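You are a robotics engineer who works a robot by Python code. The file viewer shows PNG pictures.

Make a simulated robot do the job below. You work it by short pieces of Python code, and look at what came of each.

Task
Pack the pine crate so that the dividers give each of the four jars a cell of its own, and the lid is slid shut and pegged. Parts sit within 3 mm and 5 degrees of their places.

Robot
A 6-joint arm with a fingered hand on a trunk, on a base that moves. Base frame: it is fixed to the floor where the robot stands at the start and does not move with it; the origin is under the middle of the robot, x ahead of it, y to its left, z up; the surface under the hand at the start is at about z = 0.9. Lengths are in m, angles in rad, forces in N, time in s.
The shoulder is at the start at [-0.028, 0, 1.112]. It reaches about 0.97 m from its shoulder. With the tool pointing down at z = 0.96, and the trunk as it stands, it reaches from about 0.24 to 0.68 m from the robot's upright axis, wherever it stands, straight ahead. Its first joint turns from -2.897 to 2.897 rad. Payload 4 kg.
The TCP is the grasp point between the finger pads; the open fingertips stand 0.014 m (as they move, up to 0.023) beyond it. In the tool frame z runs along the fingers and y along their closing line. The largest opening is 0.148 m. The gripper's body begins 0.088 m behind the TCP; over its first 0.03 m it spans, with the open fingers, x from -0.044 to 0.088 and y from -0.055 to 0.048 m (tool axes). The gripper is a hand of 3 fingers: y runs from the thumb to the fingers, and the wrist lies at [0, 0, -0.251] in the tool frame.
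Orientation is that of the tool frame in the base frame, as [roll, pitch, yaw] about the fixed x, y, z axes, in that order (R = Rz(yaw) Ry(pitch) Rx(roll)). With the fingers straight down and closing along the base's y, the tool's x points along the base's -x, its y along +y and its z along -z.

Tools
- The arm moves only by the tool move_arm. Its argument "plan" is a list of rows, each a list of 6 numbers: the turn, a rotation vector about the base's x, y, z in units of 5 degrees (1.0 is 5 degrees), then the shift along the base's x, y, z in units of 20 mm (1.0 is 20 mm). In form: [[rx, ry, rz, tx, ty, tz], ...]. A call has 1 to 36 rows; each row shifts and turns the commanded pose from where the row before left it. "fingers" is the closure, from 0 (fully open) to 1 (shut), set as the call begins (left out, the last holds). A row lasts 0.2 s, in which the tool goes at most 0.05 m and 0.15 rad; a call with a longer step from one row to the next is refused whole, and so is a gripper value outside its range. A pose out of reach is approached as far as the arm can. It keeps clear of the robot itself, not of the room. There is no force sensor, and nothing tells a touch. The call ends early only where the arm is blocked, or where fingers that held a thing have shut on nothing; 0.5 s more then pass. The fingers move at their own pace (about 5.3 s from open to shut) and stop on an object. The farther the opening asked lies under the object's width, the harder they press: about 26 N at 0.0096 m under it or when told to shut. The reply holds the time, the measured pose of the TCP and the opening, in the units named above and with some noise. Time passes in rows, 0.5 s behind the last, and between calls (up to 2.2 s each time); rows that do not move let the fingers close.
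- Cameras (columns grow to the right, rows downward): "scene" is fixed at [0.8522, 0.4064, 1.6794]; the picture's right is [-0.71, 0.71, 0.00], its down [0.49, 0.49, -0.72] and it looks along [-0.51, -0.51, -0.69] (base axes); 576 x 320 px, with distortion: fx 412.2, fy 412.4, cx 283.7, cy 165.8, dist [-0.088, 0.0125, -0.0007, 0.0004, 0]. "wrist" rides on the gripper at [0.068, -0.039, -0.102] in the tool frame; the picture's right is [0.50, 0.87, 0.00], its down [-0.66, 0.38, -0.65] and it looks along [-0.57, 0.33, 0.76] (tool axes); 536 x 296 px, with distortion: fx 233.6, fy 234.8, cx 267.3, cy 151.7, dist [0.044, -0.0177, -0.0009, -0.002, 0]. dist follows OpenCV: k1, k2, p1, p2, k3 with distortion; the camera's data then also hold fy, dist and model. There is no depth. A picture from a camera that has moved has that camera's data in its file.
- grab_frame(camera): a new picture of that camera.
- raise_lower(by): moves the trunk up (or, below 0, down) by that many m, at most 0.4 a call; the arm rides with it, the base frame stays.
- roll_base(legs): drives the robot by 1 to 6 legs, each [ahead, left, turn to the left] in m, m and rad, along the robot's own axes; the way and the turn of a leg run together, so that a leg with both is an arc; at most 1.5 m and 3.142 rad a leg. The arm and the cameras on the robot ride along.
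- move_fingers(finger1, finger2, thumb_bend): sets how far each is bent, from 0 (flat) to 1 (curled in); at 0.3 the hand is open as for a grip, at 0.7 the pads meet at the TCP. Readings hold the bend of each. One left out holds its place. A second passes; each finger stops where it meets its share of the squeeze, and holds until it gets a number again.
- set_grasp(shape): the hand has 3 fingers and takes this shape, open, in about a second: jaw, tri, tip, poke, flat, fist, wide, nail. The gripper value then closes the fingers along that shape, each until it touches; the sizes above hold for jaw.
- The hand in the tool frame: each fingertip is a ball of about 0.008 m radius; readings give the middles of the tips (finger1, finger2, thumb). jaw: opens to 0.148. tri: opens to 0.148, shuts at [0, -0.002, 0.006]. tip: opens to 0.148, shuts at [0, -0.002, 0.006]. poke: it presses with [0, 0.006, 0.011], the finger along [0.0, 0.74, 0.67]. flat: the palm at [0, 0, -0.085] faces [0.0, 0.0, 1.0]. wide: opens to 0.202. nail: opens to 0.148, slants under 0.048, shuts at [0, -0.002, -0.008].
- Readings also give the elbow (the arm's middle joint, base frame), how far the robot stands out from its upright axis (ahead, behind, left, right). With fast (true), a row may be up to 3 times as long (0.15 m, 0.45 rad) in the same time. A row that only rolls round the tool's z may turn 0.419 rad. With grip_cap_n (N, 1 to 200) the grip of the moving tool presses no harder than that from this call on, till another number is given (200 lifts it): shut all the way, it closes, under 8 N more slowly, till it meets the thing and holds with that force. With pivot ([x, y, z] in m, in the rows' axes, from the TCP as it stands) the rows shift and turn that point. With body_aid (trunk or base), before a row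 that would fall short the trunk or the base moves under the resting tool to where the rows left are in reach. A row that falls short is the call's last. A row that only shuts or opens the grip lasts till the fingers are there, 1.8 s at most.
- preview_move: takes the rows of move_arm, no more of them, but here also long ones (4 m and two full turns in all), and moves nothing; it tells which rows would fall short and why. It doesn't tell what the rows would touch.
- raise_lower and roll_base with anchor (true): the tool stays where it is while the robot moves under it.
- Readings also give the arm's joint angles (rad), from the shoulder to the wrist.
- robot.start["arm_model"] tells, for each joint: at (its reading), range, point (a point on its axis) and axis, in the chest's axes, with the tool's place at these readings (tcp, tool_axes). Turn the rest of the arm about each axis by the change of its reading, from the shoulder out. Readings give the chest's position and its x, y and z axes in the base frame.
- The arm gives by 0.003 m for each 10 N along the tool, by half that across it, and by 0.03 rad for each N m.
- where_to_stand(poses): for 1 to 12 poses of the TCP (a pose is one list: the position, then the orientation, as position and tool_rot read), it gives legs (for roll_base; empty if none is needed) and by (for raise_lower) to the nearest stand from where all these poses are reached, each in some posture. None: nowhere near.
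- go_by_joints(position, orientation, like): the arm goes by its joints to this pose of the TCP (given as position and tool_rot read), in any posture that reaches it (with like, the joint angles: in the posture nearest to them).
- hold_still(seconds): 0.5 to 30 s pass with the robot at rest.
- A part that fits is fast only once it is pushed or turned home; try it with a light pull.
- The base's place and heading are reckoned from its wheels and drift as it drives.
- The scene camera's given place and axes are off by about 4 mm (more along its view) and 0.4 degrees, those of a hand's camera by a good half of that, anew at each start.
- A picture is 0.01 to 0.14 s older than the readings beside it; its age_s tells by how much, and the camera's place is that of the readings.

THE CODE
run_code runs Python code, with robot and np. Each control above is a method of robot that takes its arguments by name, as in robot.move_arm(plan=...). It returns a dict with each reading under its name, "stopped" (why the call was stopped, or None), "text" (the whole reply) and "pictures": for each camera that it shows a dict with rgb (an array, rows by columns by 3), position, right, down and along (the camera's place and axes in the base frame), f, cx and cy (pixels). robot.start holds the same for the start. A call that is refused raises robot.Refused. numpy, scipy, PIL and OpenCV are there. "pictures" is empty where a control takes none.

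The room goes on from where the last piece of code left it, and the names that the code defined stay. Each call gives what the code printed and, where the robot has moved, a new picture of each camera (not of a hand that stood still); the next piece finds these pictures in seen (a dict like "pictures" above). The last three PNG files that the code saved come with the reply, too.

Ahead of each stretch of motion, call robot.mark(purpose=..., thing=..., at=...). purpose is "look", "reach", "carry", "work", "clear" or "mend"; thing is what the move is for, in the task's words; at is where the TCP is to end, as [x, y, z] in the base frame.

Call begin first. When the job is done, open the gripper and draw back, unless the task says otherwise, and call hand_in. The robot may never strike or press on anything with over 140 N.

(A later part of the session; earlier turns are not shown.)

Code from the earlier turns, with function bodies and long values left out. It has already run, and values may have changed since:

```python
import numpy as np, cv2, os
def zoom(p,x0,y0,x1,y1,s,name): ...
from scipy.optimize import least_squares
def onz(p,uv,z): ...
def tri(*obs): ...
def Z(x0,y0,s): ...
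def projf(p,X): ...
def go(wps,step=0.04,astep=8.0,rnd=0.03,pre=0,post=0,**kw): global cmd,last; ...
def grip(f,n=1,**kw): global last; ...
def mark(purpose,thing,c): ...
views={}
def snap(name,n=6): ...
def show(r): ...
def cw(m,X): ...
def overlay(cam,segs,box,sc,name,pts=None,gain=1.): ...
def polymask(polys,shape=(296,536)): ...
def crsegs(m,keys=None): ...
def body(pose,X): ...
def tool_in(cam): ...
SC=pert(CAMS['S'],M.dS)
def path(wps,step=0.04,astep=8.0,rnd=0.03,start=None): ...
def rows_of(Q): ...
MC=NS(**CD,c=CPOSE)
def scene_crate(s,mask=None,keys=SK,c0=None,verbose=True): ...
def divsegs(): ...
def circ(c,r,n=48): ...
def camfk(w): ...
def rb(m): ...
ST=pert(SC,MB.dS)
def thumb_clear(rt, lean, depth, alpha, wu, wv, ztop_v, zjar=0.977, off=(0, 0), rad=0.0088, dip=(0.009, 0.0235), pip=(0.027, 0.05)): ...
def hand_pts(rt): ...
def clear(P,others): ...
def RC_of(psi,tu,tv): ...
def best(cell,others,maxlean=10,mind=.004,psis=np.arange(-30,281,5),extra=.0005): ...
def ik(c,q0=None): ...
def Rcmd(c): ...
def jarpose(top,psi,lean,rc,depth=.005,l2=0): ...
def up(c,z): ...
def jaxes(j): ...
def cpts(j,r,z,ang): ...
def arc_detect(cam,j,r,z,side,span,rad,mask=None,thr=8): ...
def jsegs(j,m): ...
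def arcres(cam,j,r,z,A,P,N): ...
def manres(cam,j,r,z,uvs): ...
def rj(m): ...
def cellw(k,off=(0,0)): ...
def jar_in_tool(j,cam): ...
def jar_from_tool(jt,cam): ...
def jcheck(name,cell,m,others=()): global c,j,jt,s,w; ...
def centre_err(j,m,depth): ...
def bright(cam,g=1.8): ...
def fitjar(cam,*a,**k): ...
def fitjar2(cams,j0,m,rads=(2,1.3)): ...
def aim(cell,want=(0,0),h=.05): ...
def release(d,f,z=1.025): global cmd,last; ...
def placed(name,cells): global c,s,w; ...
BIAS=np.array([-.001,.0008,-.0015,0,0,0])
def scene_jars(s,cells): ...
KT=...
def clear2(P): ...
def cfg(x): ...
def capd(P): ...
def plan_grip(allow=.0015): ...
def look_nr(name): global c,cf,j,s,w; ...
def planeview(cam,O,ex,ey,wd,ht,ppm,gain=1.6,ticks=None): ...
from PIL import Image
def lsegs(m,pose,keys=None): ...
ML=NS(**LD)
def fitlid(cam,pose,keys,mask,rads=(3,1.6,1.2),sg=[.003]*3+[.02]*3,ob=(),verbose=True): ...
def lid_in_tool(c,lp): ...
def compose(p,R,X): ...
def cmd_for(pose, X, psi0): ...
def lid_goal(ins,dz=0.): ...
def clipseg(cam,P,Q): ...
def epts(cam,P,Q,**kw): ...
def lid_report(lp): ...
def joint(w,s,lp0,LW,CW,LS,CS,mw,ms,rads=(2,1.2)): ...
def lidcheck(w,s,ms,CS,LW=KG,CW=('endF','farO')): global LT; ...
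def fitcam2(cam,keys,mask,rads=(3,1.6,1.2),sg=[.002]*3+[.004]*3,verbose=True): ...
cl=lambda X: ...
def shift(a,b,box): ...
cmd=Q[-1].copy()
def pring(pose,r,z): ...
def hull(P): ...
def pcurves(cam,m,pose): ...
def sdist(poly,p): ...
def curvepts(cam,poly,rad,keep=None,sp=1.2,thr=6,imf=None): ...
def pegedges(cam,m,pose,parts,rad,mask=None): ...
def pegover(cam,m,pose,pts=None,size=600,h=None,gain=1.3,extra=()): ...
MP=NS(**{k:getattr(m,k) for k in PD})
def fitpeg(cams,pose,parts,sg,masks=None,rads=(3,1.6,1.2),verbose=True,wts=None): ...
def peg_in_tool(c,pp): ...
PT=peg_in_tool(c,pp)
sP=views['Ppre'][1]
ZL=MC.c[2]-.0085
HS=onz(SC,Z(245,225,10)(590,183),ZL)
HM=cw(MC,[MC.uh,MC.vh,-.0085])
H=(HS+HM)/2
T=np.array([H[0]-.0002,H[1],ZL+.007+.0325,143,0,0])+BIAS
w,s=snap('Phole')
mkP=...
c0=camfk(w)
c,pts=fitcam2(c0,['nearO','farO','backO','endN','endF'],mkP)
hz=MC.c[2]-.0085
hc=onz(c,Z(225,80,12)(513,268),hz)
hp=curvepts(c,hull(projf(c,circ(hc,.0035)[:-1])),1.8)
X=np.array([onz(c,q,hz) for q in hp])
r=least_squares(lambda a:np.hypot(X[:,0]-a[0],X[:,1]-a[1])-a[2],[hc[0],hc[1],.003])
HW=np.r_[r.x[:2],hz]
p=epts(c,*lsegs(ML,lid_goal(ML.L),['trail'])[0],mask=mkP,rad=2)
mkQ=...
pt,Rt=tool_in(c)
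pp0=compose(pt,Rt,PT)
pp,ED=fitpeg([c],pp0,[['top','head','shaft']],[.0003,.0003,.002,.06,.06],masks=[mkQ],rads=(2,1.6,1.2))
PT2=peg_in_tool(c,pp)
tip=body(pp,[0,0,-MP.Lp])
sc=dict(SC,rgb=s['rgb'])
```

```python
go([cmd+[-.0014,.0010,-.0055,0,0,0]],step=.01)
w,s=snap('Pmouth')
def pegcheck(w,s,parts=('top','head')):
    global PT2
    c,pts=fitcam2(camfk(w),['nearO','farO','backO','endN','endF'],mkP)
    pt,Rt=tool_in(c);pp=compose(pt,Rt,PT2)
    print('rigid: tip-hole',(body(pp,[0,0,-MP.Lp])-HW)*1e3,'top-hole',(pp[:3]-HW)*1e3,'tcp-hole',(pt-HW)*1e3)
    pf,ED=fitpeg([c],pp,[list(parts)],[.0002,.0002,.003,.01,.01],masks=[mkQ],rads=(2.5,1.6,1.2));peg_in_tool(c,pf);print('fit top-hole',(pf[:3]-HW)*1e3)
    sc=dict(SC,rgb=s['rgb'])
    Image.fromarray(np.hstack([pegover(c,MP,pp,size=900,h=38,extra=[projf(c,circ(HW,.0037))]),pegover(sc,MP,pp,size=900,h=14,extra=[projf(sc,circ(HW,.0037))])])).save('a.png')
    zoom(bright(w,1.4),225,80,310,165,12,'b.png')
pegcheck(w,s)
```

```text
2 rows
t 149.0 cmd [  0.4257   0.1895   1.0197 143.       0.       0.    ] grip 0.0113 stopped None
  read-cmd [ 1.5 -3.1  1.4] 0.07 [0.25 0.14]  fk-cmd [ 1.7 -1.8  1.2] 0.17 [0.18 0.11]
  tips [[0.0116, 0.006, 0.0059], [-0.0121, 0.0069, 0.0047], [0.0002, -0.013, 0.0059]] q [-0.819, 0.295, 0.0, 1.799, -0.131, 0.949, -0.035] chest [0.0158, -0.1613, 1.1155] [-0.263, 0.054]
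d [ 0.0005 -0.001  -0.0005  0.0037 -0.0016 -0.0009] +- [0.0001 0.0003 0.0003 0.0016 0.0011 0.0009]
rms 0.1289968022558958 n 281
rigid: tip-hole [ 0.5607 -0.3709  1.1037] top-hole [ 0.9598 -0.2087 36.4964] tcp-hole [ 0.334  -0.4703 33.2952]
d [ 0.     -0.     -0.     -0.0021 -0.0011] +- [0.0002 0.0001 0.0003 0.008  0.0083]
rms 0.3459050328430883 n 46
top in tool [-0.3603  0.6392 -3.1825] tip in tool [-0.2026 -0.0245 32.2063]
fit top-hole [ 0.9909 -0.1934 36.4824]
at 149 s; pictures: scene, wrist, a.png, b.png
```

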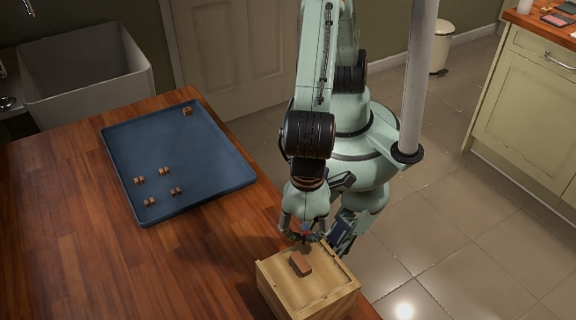

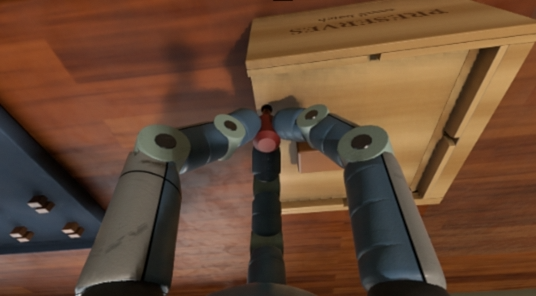

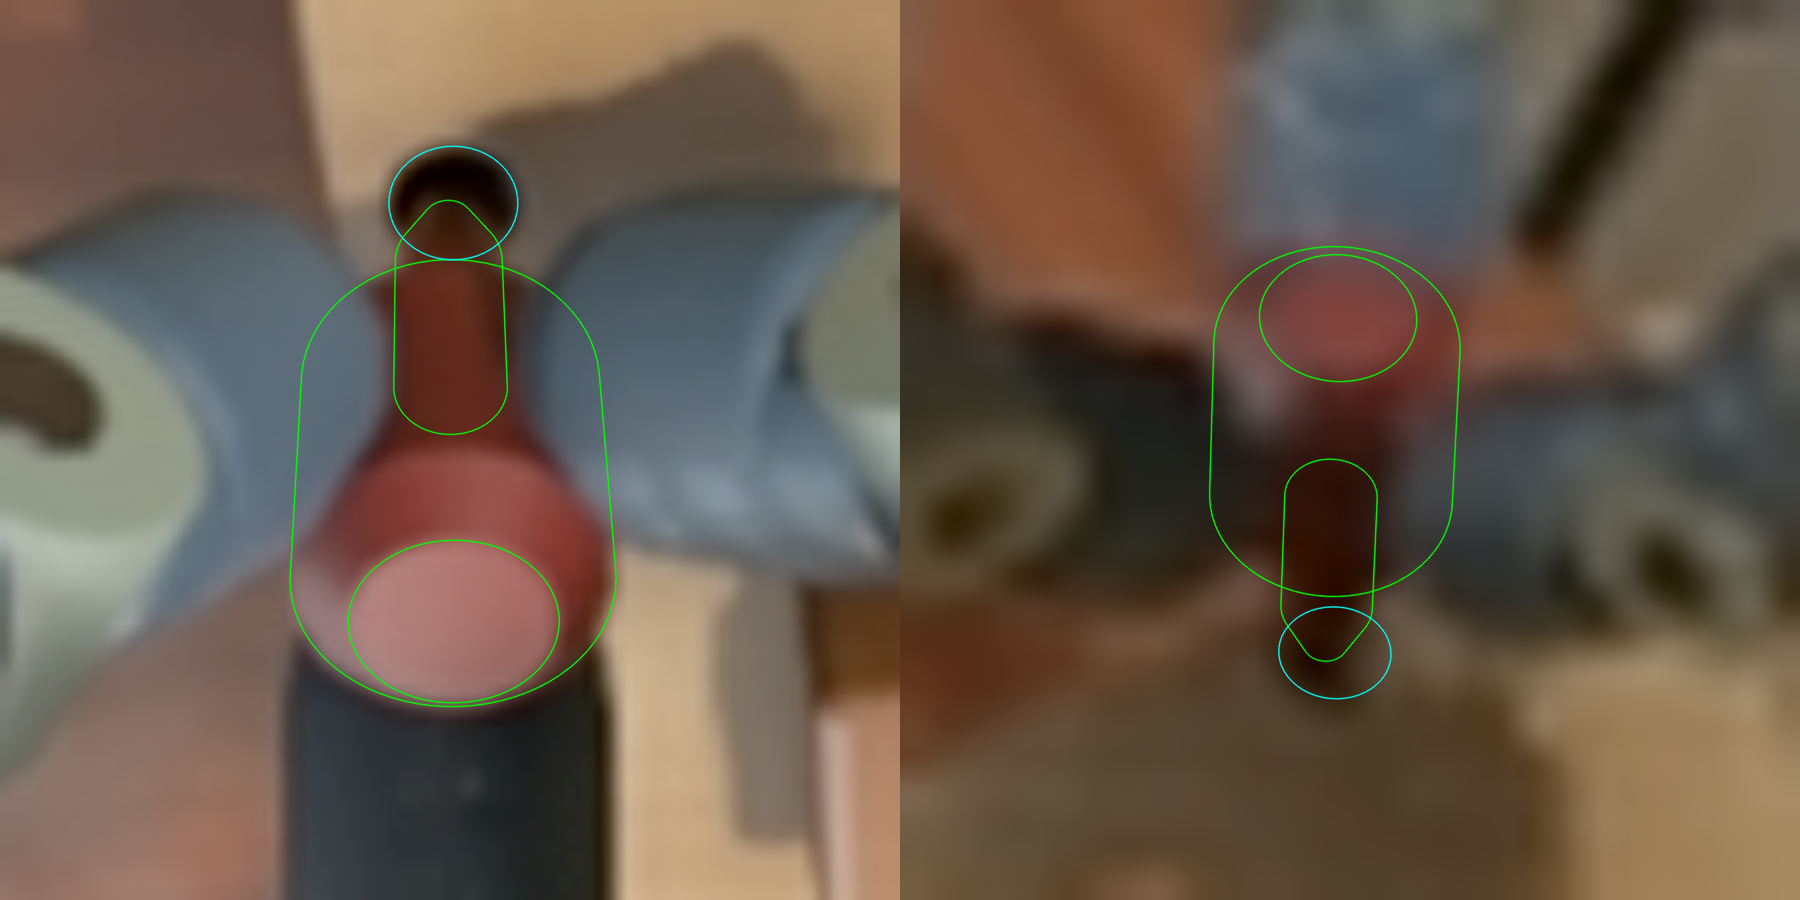

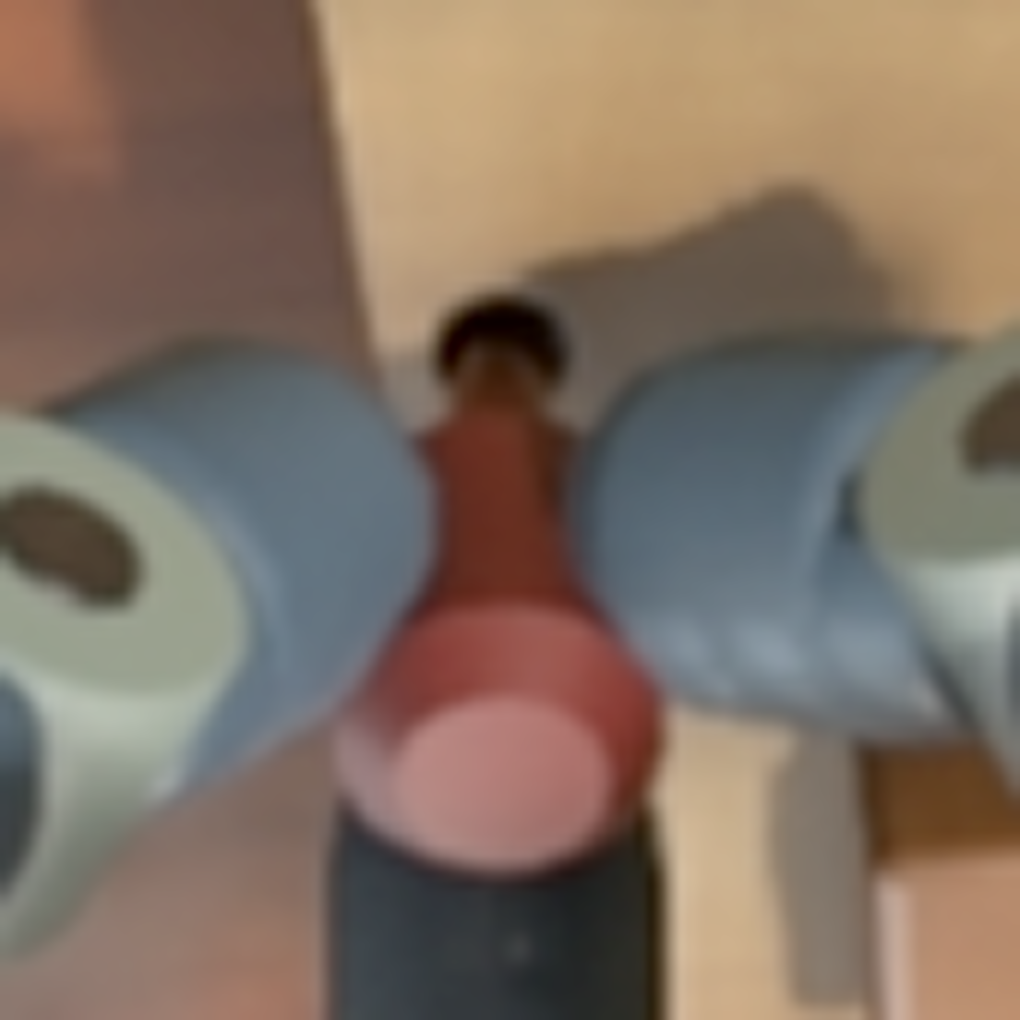

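```python
T=cmd+[-.0002,.0001,-.0175,0,0,0]
mark('work','peg',T)
go([T],step=.005)
w,s=snap('Pin')
pegcheck(w,s)
```

```text
7 rows
t 150.6 cmd [  0.4255   0.1896   1.0022 143.       0.       0.    ] grip 0.0119 stopped None
  read-cmd [ 1.  -2.9  0.1] 0.07 [0.25 0.14]  fk-cmd [ 1.7 -2.2  0.6] 0.11 [0.24 0.13]
  tips [[0.0116, 0.006, 0.0059], [-0.0121, 0.0069, 0.0047], [-0.001, -0.0122, 0.0044]] q [-0.815, 0.318, 0.0, 1.822, -0.136, 0.902, -0.03] chest [0.0159, -0.1613, 1.1155] [-0.263, 0.054]
d [ 0.     -0.0009  0.0001  0.0035 -0.      0.0011] +- [0.0001 0.0002 0.0003 0.0014 0.0012 0.001 ]
rms 0.1805090941142438 n 262
rigid: tip-hole [ -0.2359  -0.4689 -16.4791] top-hole [ 0.1784 -0.3096 18.9135] tcp-hole [-0.4485 -0.5715 15.7125]
d [-0.      0.0001  0.0002 -0.0033  0.0011] +- [0.0002 0.0001 0.0002 0.008  0.0078]
rms 0.26940930645211614 n 47
top in tool [-0.2636  0.7169 -3.3662] tip in tool [-0.0696 -0.028  32.0208]
fit top-hole [ 0.178  -0.1752 19.0838]
at 151 s; pictures: scene, wrist, a.png, b.png
```

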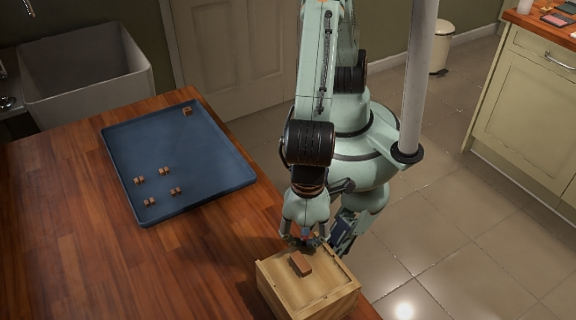

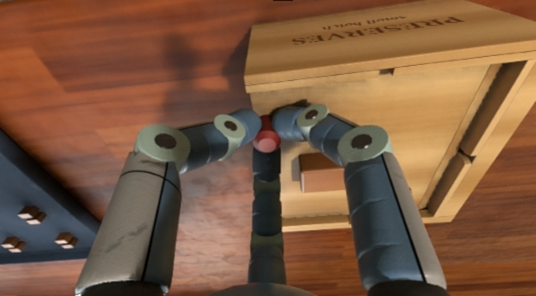

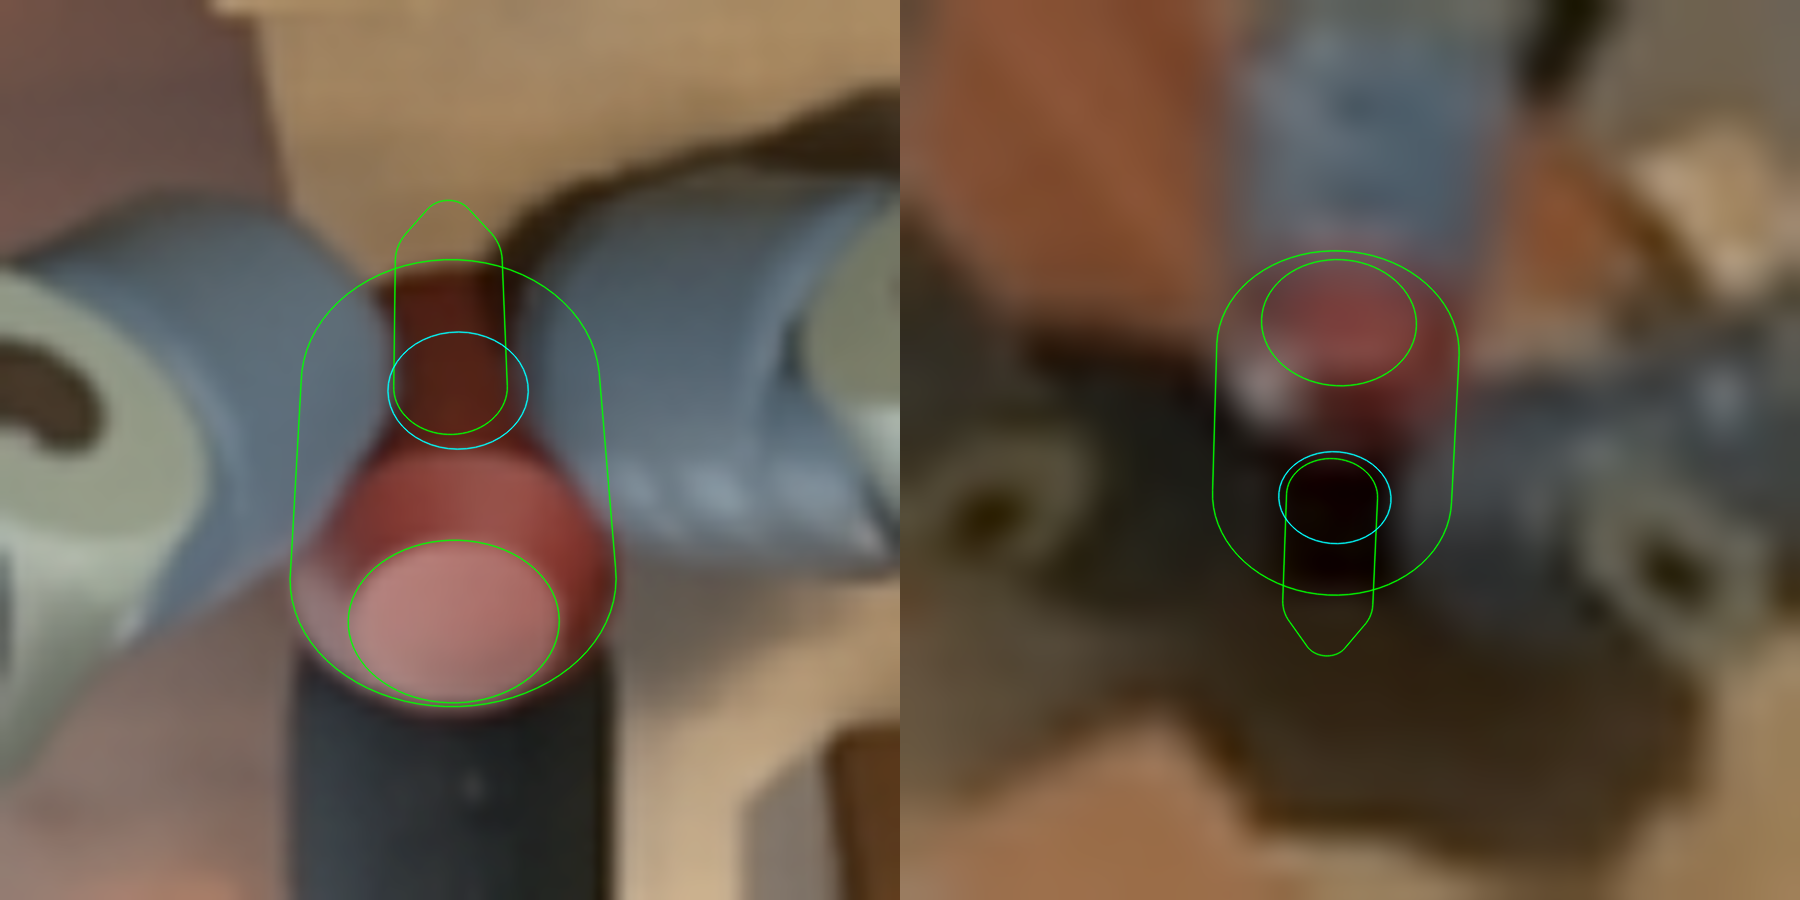

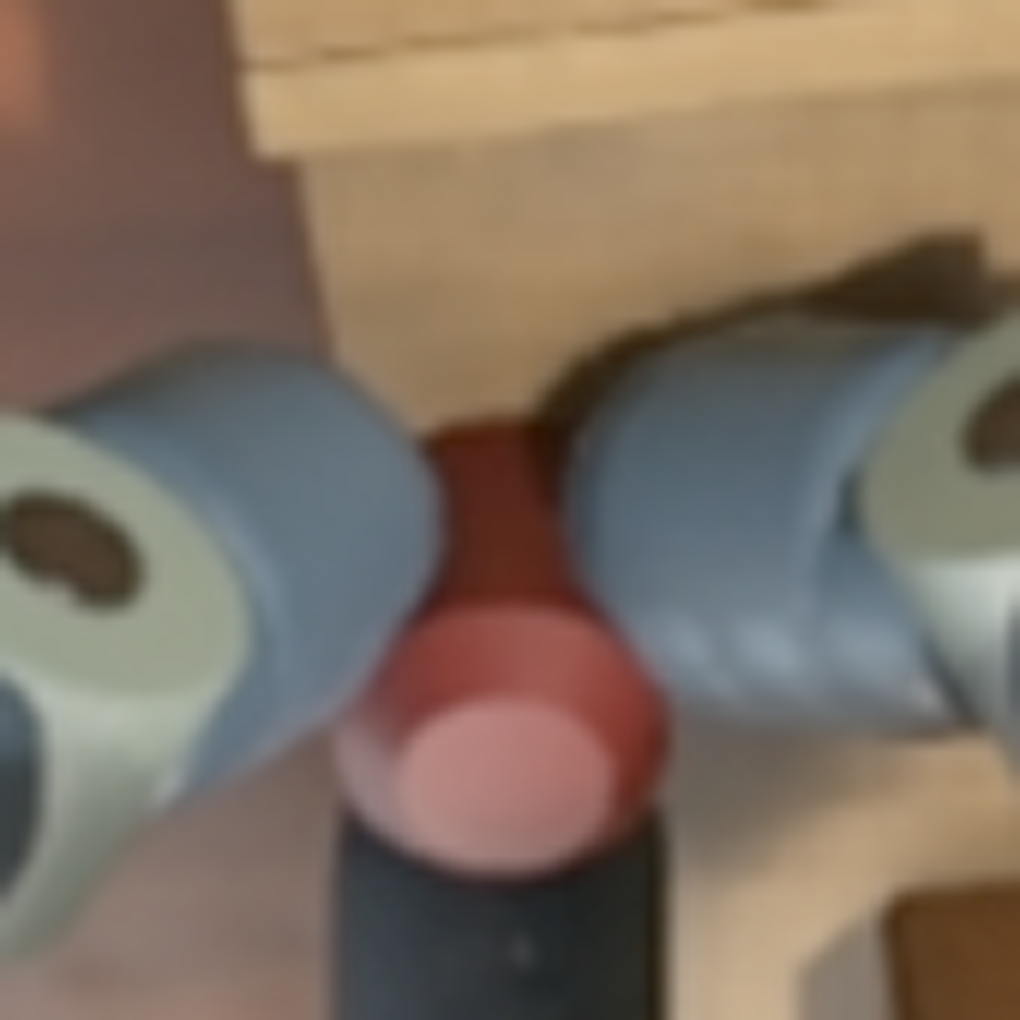

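```python
go([cmd+[.0002,.0002,-.003,0,0,0]],step=.004)
w,s=snap('Ppress')
pegcheck(w,s)
```

```text
3 rows
t 151.3 cmd [  0.4257   0.1898   0.9992 143.       0.       0.    ] grip 0.0118 stopped None
  read-cmd [ 0.7 -3.2  2.7] 0.07 [0.28 0.19]  fk-cmd [ 1.7 -2.2  3.8] 0.17 [0.29 0.19]
  tips [[0.0116, 0.006, 0.0059], [-0.0121, 0.0069, 0.0047], [-0.001, -0.0122, 0.0044]] q [-0.815, 0.318, 0.0, 1.822, -0.136, 0.901, -0.031] chest [0.0156, -0.1615, 1.1156] [-0.263, 0.054]
d [-0.0002 -0.001  -0.0004  0.0035  0.0001  0.0001] +- [0.0001 0.0002 0.0003 0.0014 0.0012 0.001 ]
rms 0.16487291689351302 n 263
rigid: tip-hole [ -0.3062  -0.4346 -16.8853] top-hole [ 0.0832 -0.3133 18.5077] tcp-hole [-0.5415 -0.5717 15.306 ]
d [ 0.      0.0001  0.0005 -0.0031 -0.0021] +- [0.0002 0.0001 0.0003 0.0082 0.0086]
rms 0.2939344669683188 n 44
top in tool [-0.2647  0.699  -3.6886] tip in tool [-0.1577  0.025  31.7002]
fit top-hole [ 0.0711 -0.1962 19.0003]
at 151 s; pictures: scene, wrist, a.png, b.png
```

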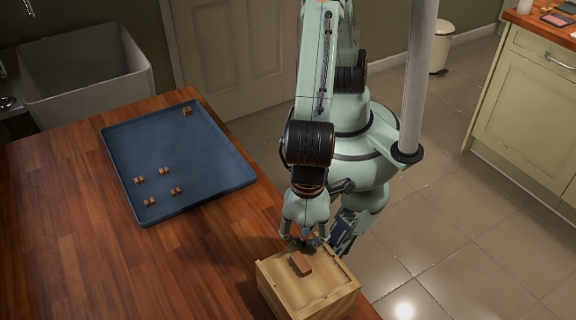

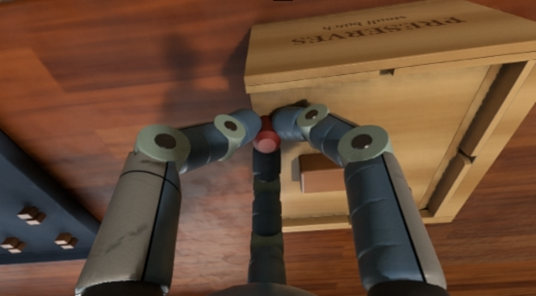

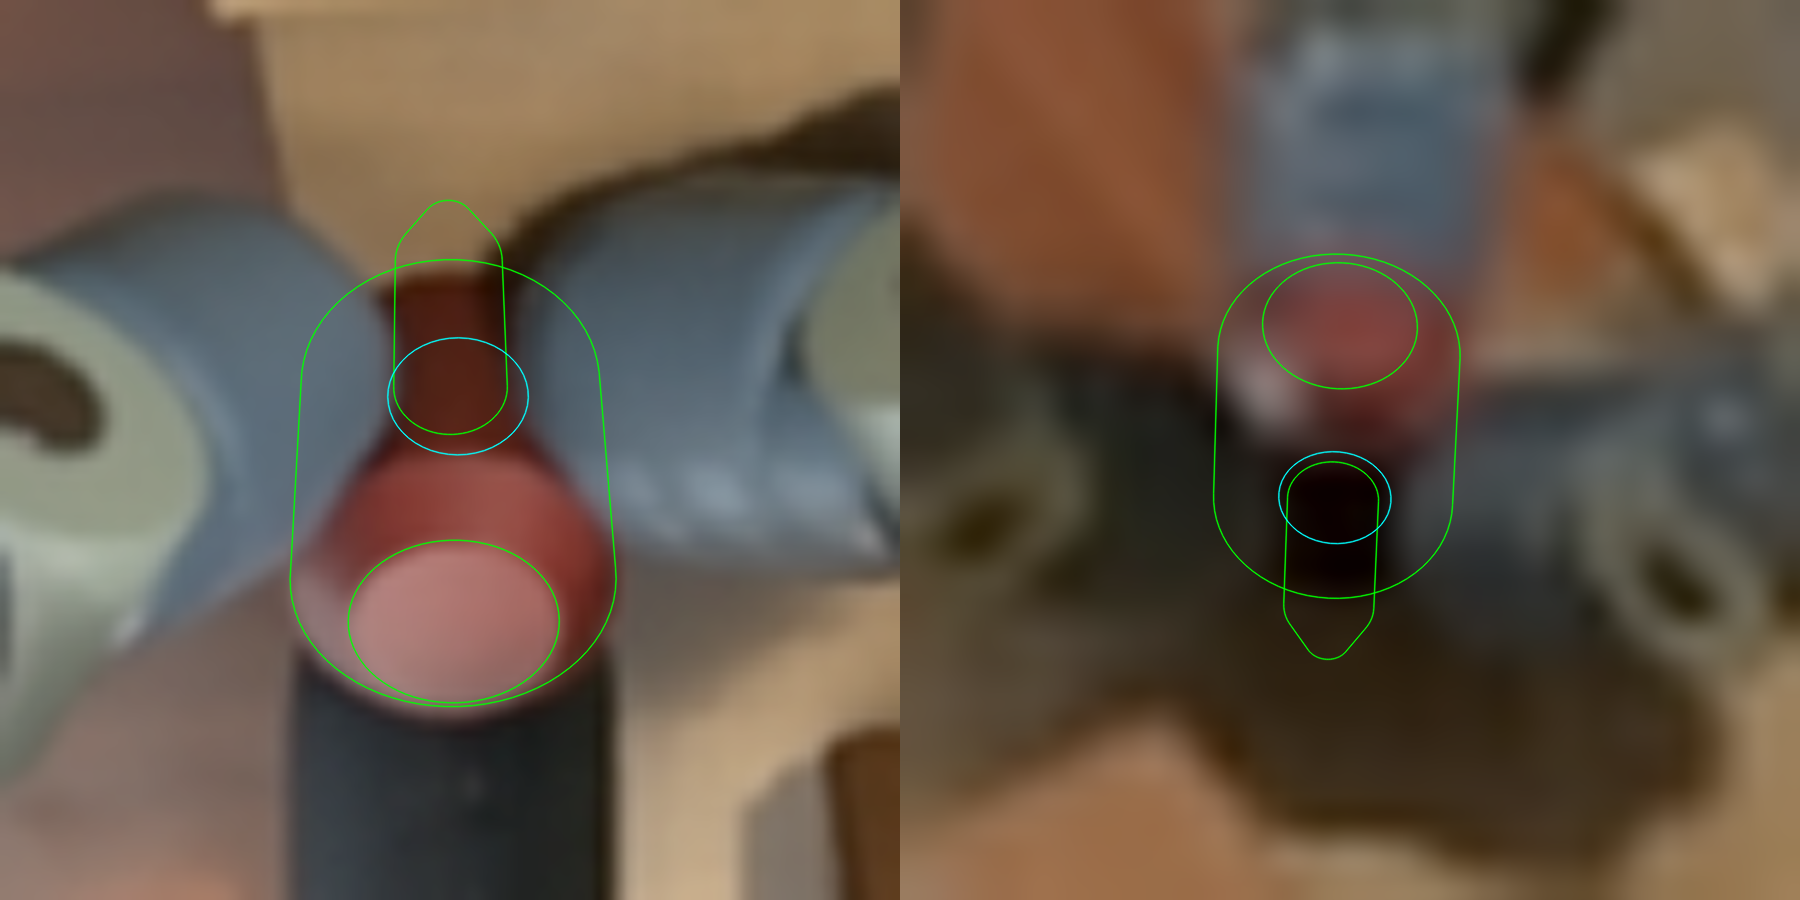

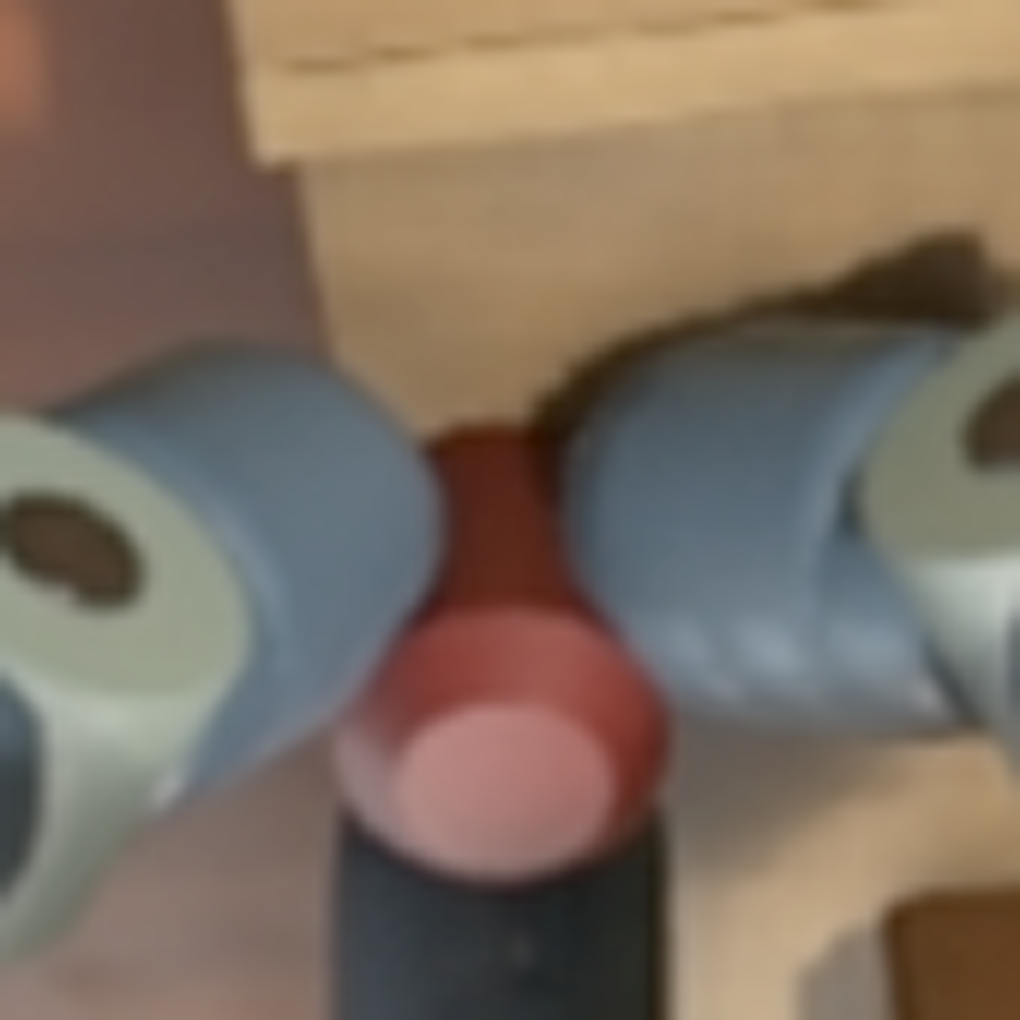

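```python
go([up(cmd,1.0037)],step=.006)
w,s=snap('Ppull')
pegcheck(w,s)
```

```text
3 rows
t 152.1 cmd [  0.4257   0.1898   1.0037 143.       0.       0.    ] grip 0.0118 stopped None
  read-cmd [ 1.8 -3.5  0.2] 0.07 [0.25 0.14]  fk-cmd [ 1.4 -2.7  0. ] 0.15 [0.25 0.13]
  tips [[0.0116, 0.006, 0.0059], [-0.0121, 0.0069, 0.0047], [-0.001, -0.0122, 0.0044]] q [-0.815, 0.316, 0.0, 1.822, -0.136, 0.904, -0.031] chest [0.0158, -0.1613, 1.1155] [-0.263, 0.054]
d [ 0.0001 -0.0007 -0.0001  0.0037 -0.      0.0004] +- [0.0001 0.0002 0.0003 0.0015 0.0012 0.001 ]
rms 0.18987787341937237 n 264
rigid: tip-hole [ -0.2544  -0.5821 -15.7952] top-hole [ 0.1576 -0.4283 19.5975] tcp-hole [-0.4692 -0.6897 16.3964]
d [ 0.      0.0002  0.0002 -0.0048 -0.002 ] +- [0.0002 0.0001 0.0003 0.0084 0.0085]
rms 0.3191886739691543 n 44
top in tool [-0.2348  0.767  -3.3479] tip in tool [-0.1604  0.0451 32.04  ]
fit top-hole [ 0.1641 -0.2363 19.7498]
at 152 s; pictures: scene, wrist, a.png, b.png
```

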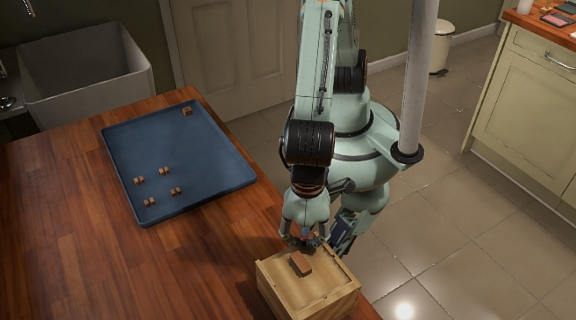

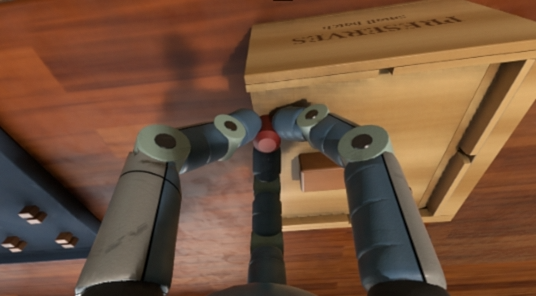

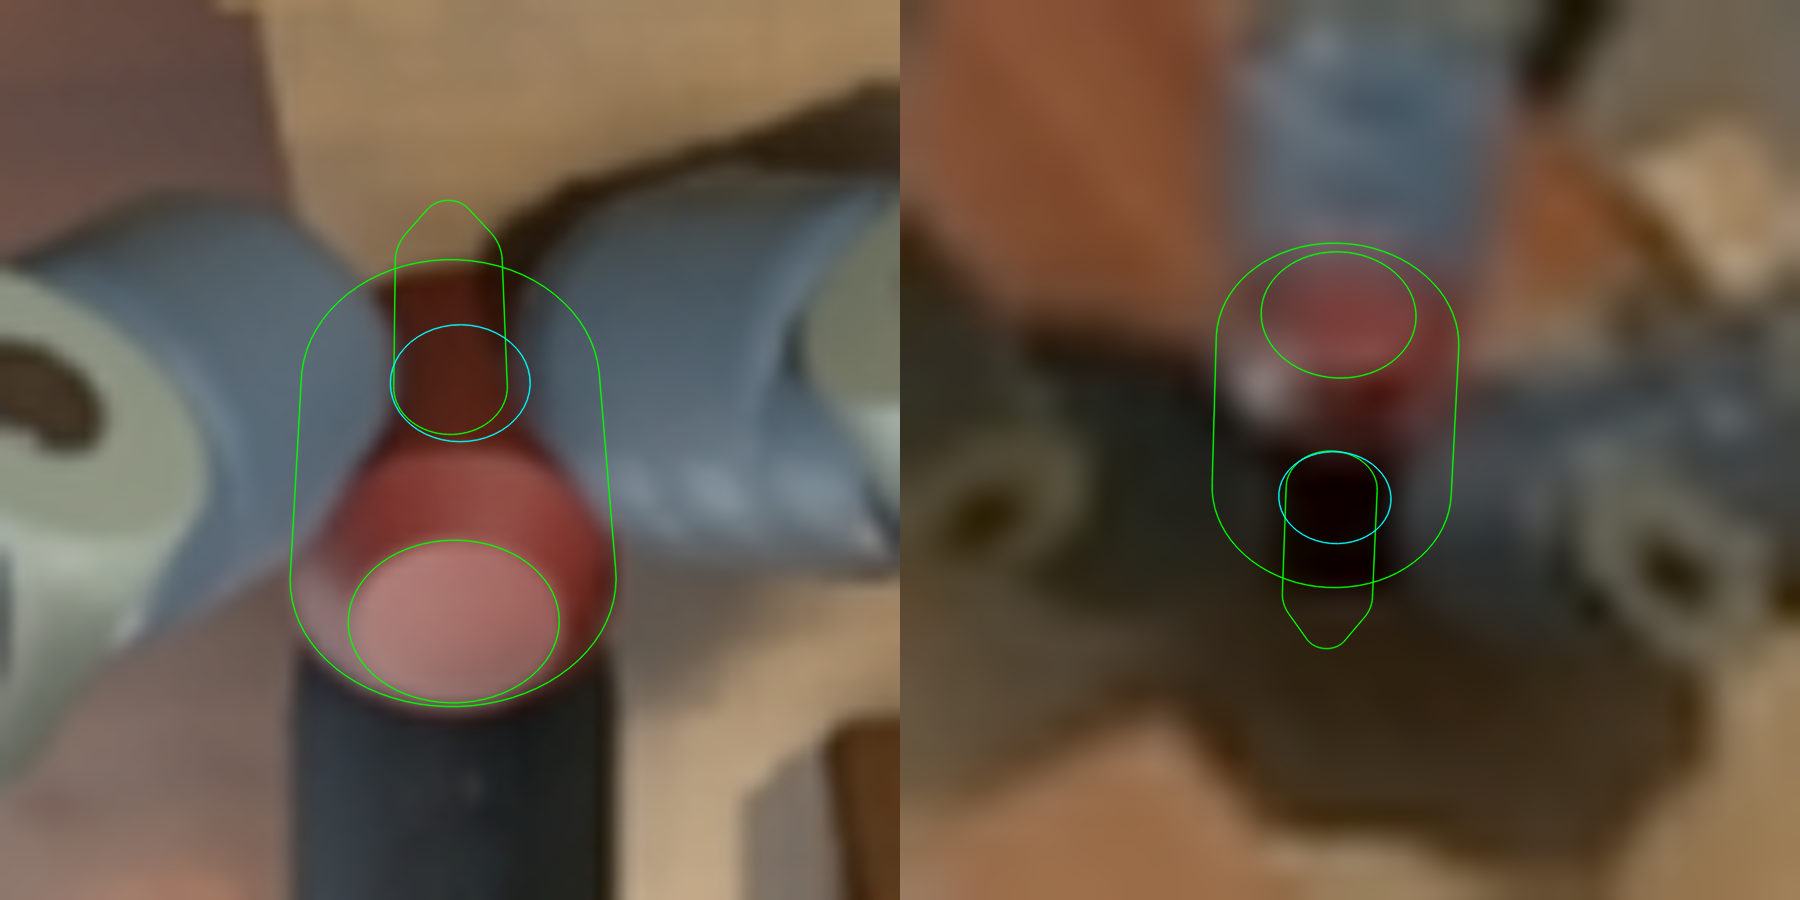

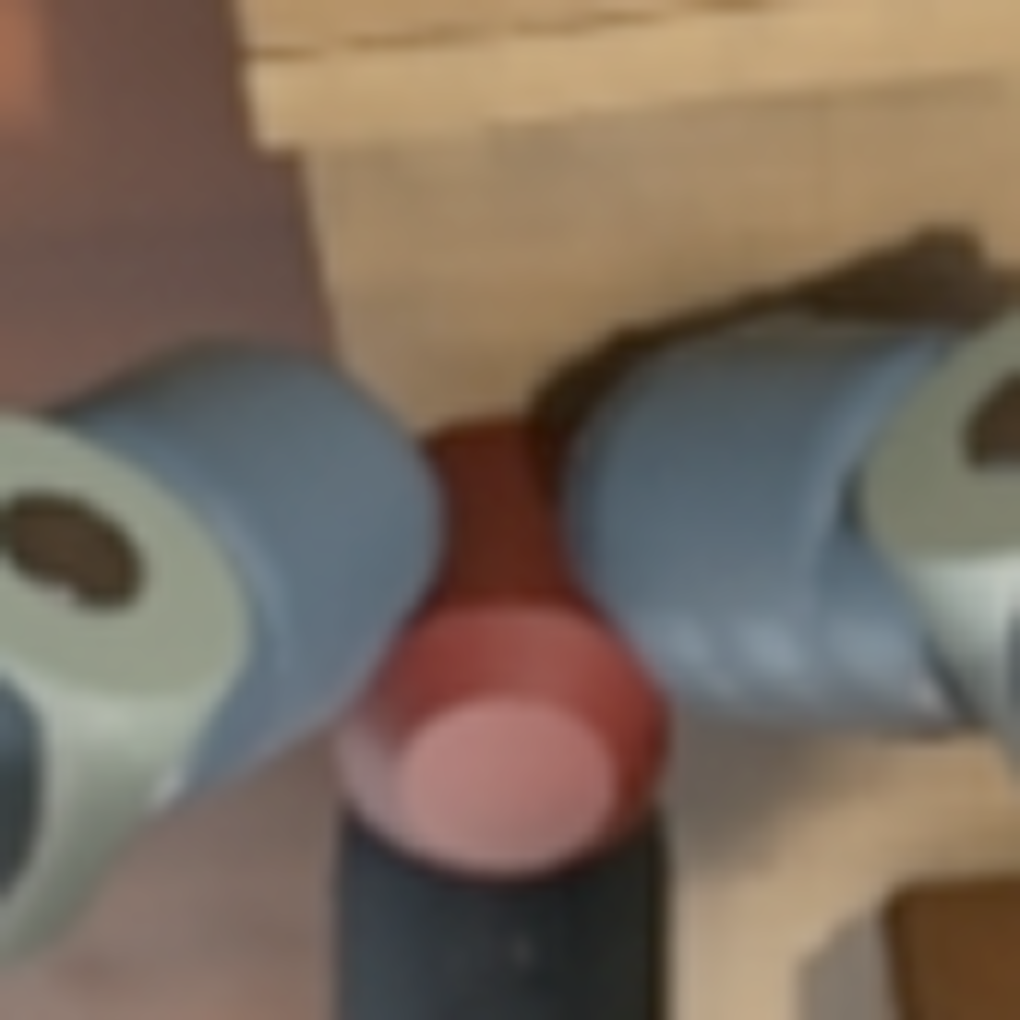

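```python
def wshift(a,b,box):
    x0,y0,x1,y1=box;g=lambda k:views[k][0]['rgb'][y0:y1,x0:x1].astype(np.float32)[...,1]
    W=np.eye(2,3,dtype=np.float32);cc,W=cv2.findTransformECC(g(a),g(b),W,cv2.MOTION_TRANSLATION,(3,100,1e-6),None,1);return W[:,2].round(2)
for a,b in[('Pin','Ppress'),('Ppress','Ppull'),('Pin','Ppull')]:
    print(a,b,'handle',wshift(a,b,(303,180,340,200)),'far rim',wshift(a,b,(290,222,340,238)),'near corner',wshift(a,b,(238,72,262,98)),'peg',wshift(a,b,(256,133,278,156)),'text',wshift(a,b,(290,25,360,55)))
for k in['Pmouth','Pin','Ppress','Ppull']:print(k,views[k][0]['r']['joint angles'])
```

```text
Pin Ppress handle [0.31 0.29] far rim [4.57 0.07] near corner [-0.07  0.51] peg [-0.04  0.37] text [0.14 0.32]
Ppress Ppull handle [ 0.02 -1.19] far rim [-4.18 -0.8 ] near corner [ 0.23 -1.12] peg [ 0.15 -0.38] text [-0.05 -0.62]
Pin Ppull handle [ 0.25 -0.75] far rim [-2.92 -0.49] near corner [ 0.24 -0.6 ] peg [ 0.05 -0.06] text [-0.09 -0.29]
Pmouth [-0.819, 0.295, 0.0, 1.799, -0.131, 0.949, -0.035]
Pin [-0.815, 0.318, 0.0, 1.822, -0.136, 0.902, -0.03]
Ppress [-0.815, 0.318, 0.0, 1.822, -0.136, 0.901, -0.031]
Ppull [-0.815, 0.316, 0.0, 1.822, -0.136, 0.904, -0.031]
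at 152 s; pictures: none, as the robot has not moved
```

```python
mark('work','peg',up(cmd,1.0022))
top=cmd+[0,.0001,0,0,0,0]
Q1=path([up(top,1.021)],.01);Q2=path([up(top,.9962)],.006,start=Q1[-1]);Q=np.r_[Q1,Q2[1:]]
last=robot.move_arm(plan=rows_of(Q));cmd=Q[-1].copy();show(last)
w,s=snap('Ppress2')
pegcheck(w,s)
```

```text
t 154.6 cmd [  0.4257   0.1899   0.9962 143.       0.       0.    ] grip 0.0126 stopped None
  read-cmd [ 0.4 -3.4  6.2] 0.07 [0.35 0.28]  fk-cmd [ 2.6 -2.4  5.9] 0.19 [0.42 0.34]
  tips [[0.0101, 0.006, 0.005], [-0.0108, 0.0068, 0.0057], [-0.001, -0.0122, 0.0044]] q [-0.813, 0.319, 0.0, 1.824, -0.136, 0.895, -0.033] chest [0.0168, -0.1619, 1.1163] [-0.263, 0.054]
d [-0.0007 -0.0012 -0.0004  0.0034  0.0008 -0.0007] +- [0.0001 0.0002 0.0003 0.0014 0.0012 0.001 ]
rms 0.17642189180079282 n 263
rigid: tip-hole [  0.0684  -0.7925 -17.706 ] top-hole [ 0.4011 -0.7577 17.6878] tcp-hole [-0.2186 -1.0081 14.4844]
d [-0.      0.0001  0.0012 -0.0027 -0.0038] +- [0.0002 0.0001 0.0002 0.008  0.0087]
rms 0.47435997829909954 n 48
top in tool [-0.2209  0.6927 -4.4363] tip in tool [-0.1519  0.0687 30.9535]
fit top-hole [ 0.3447 -0.6276 18.9283]
at 155 s; pictures: scene, wrist, a.png, b.png
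```

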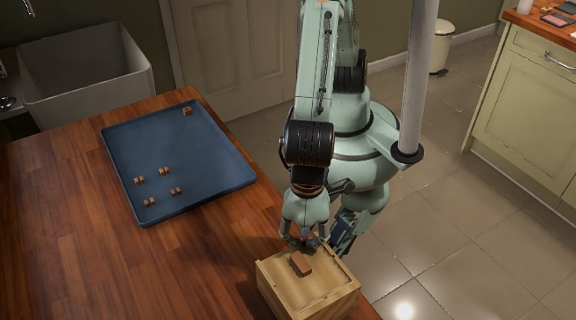

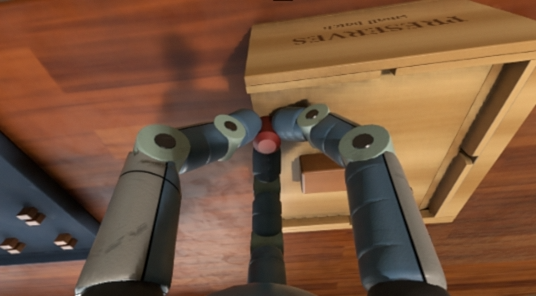

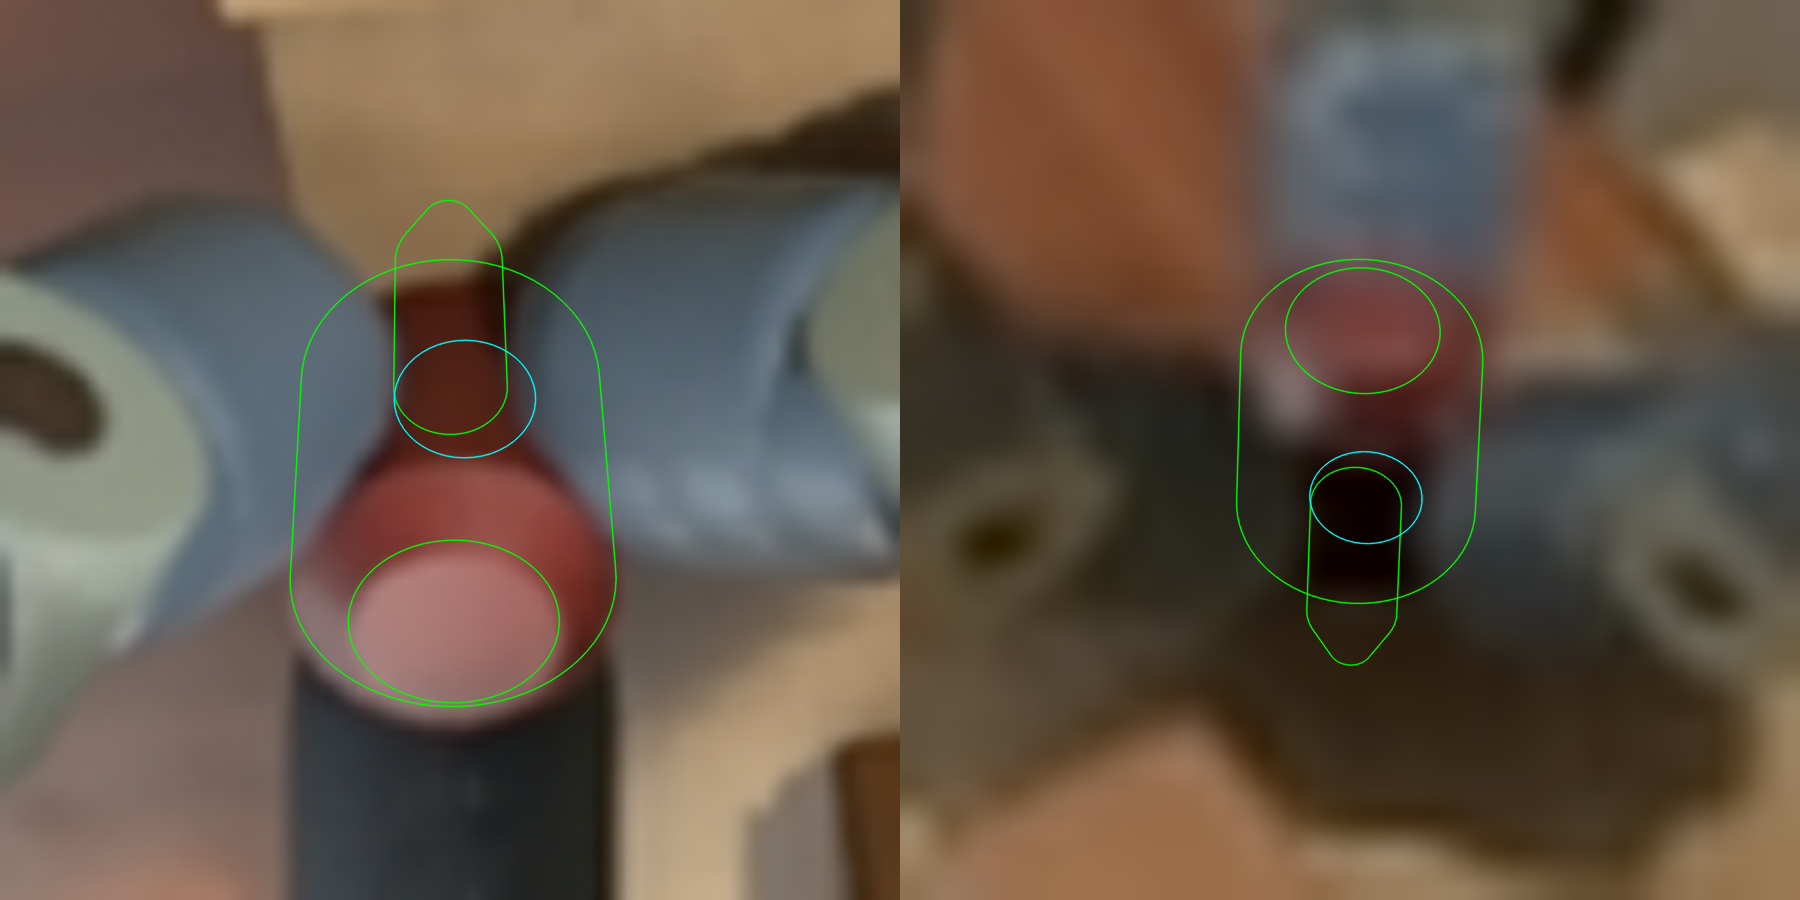

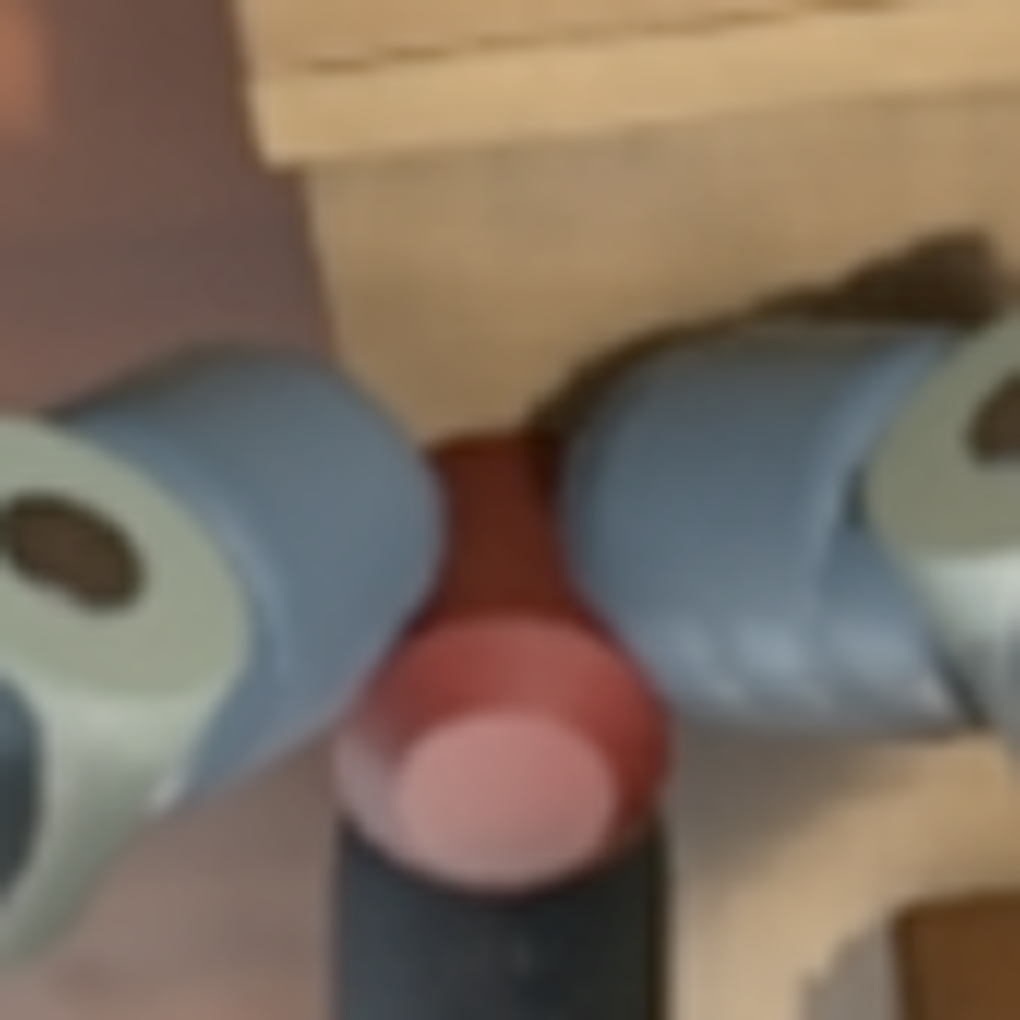

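```python
E=np.array([.405,.15,1.12,143,0,0])
mark('clear','peg',E)
Q=np.r_[[cmd,up(cmd,1.0012),up(cmd,1.0024),up(cmd,1.0036)],path([up(cmd,1.06),E],0.03,start=up(cmd,1.0036))[1:]]
last=robot.move_arm(plan=rows_of(Q),fingers=.45);cmd=Q[-1].copy();show(last)
w,s=snap('end',10)
zoom(w,0,0,536,296,3,'a.png')
zoom(bright(s,1.3),245,215,370,320,10,'b.png')
```

```text
t 157.1 cmd [  0.405   0.15    1.12  143.      0.      0.   ] grip 0.0806 stopped None
  read-cmd [ 0.9 -2.2  0.9] 0.12 [ 0.27 -0.02]  fk-cmd [ 0.8 -1.6  0.2] 0.16 [0.16 0.14]
  tips [[0.0417, 0.0244, 0.0059], [-0.0413, 0.0238, 0.0064], [0.0005, -0.0483, 0.0058]] q [-0.817, 0.084, 0.0, 1.791, -0.115, 1.166, -0.068] chest [0.0176, -0.1615, 1.1167] [-0.263, 0.054]
at 157 s; pictures: scene, wrist, a.png, b.png
```

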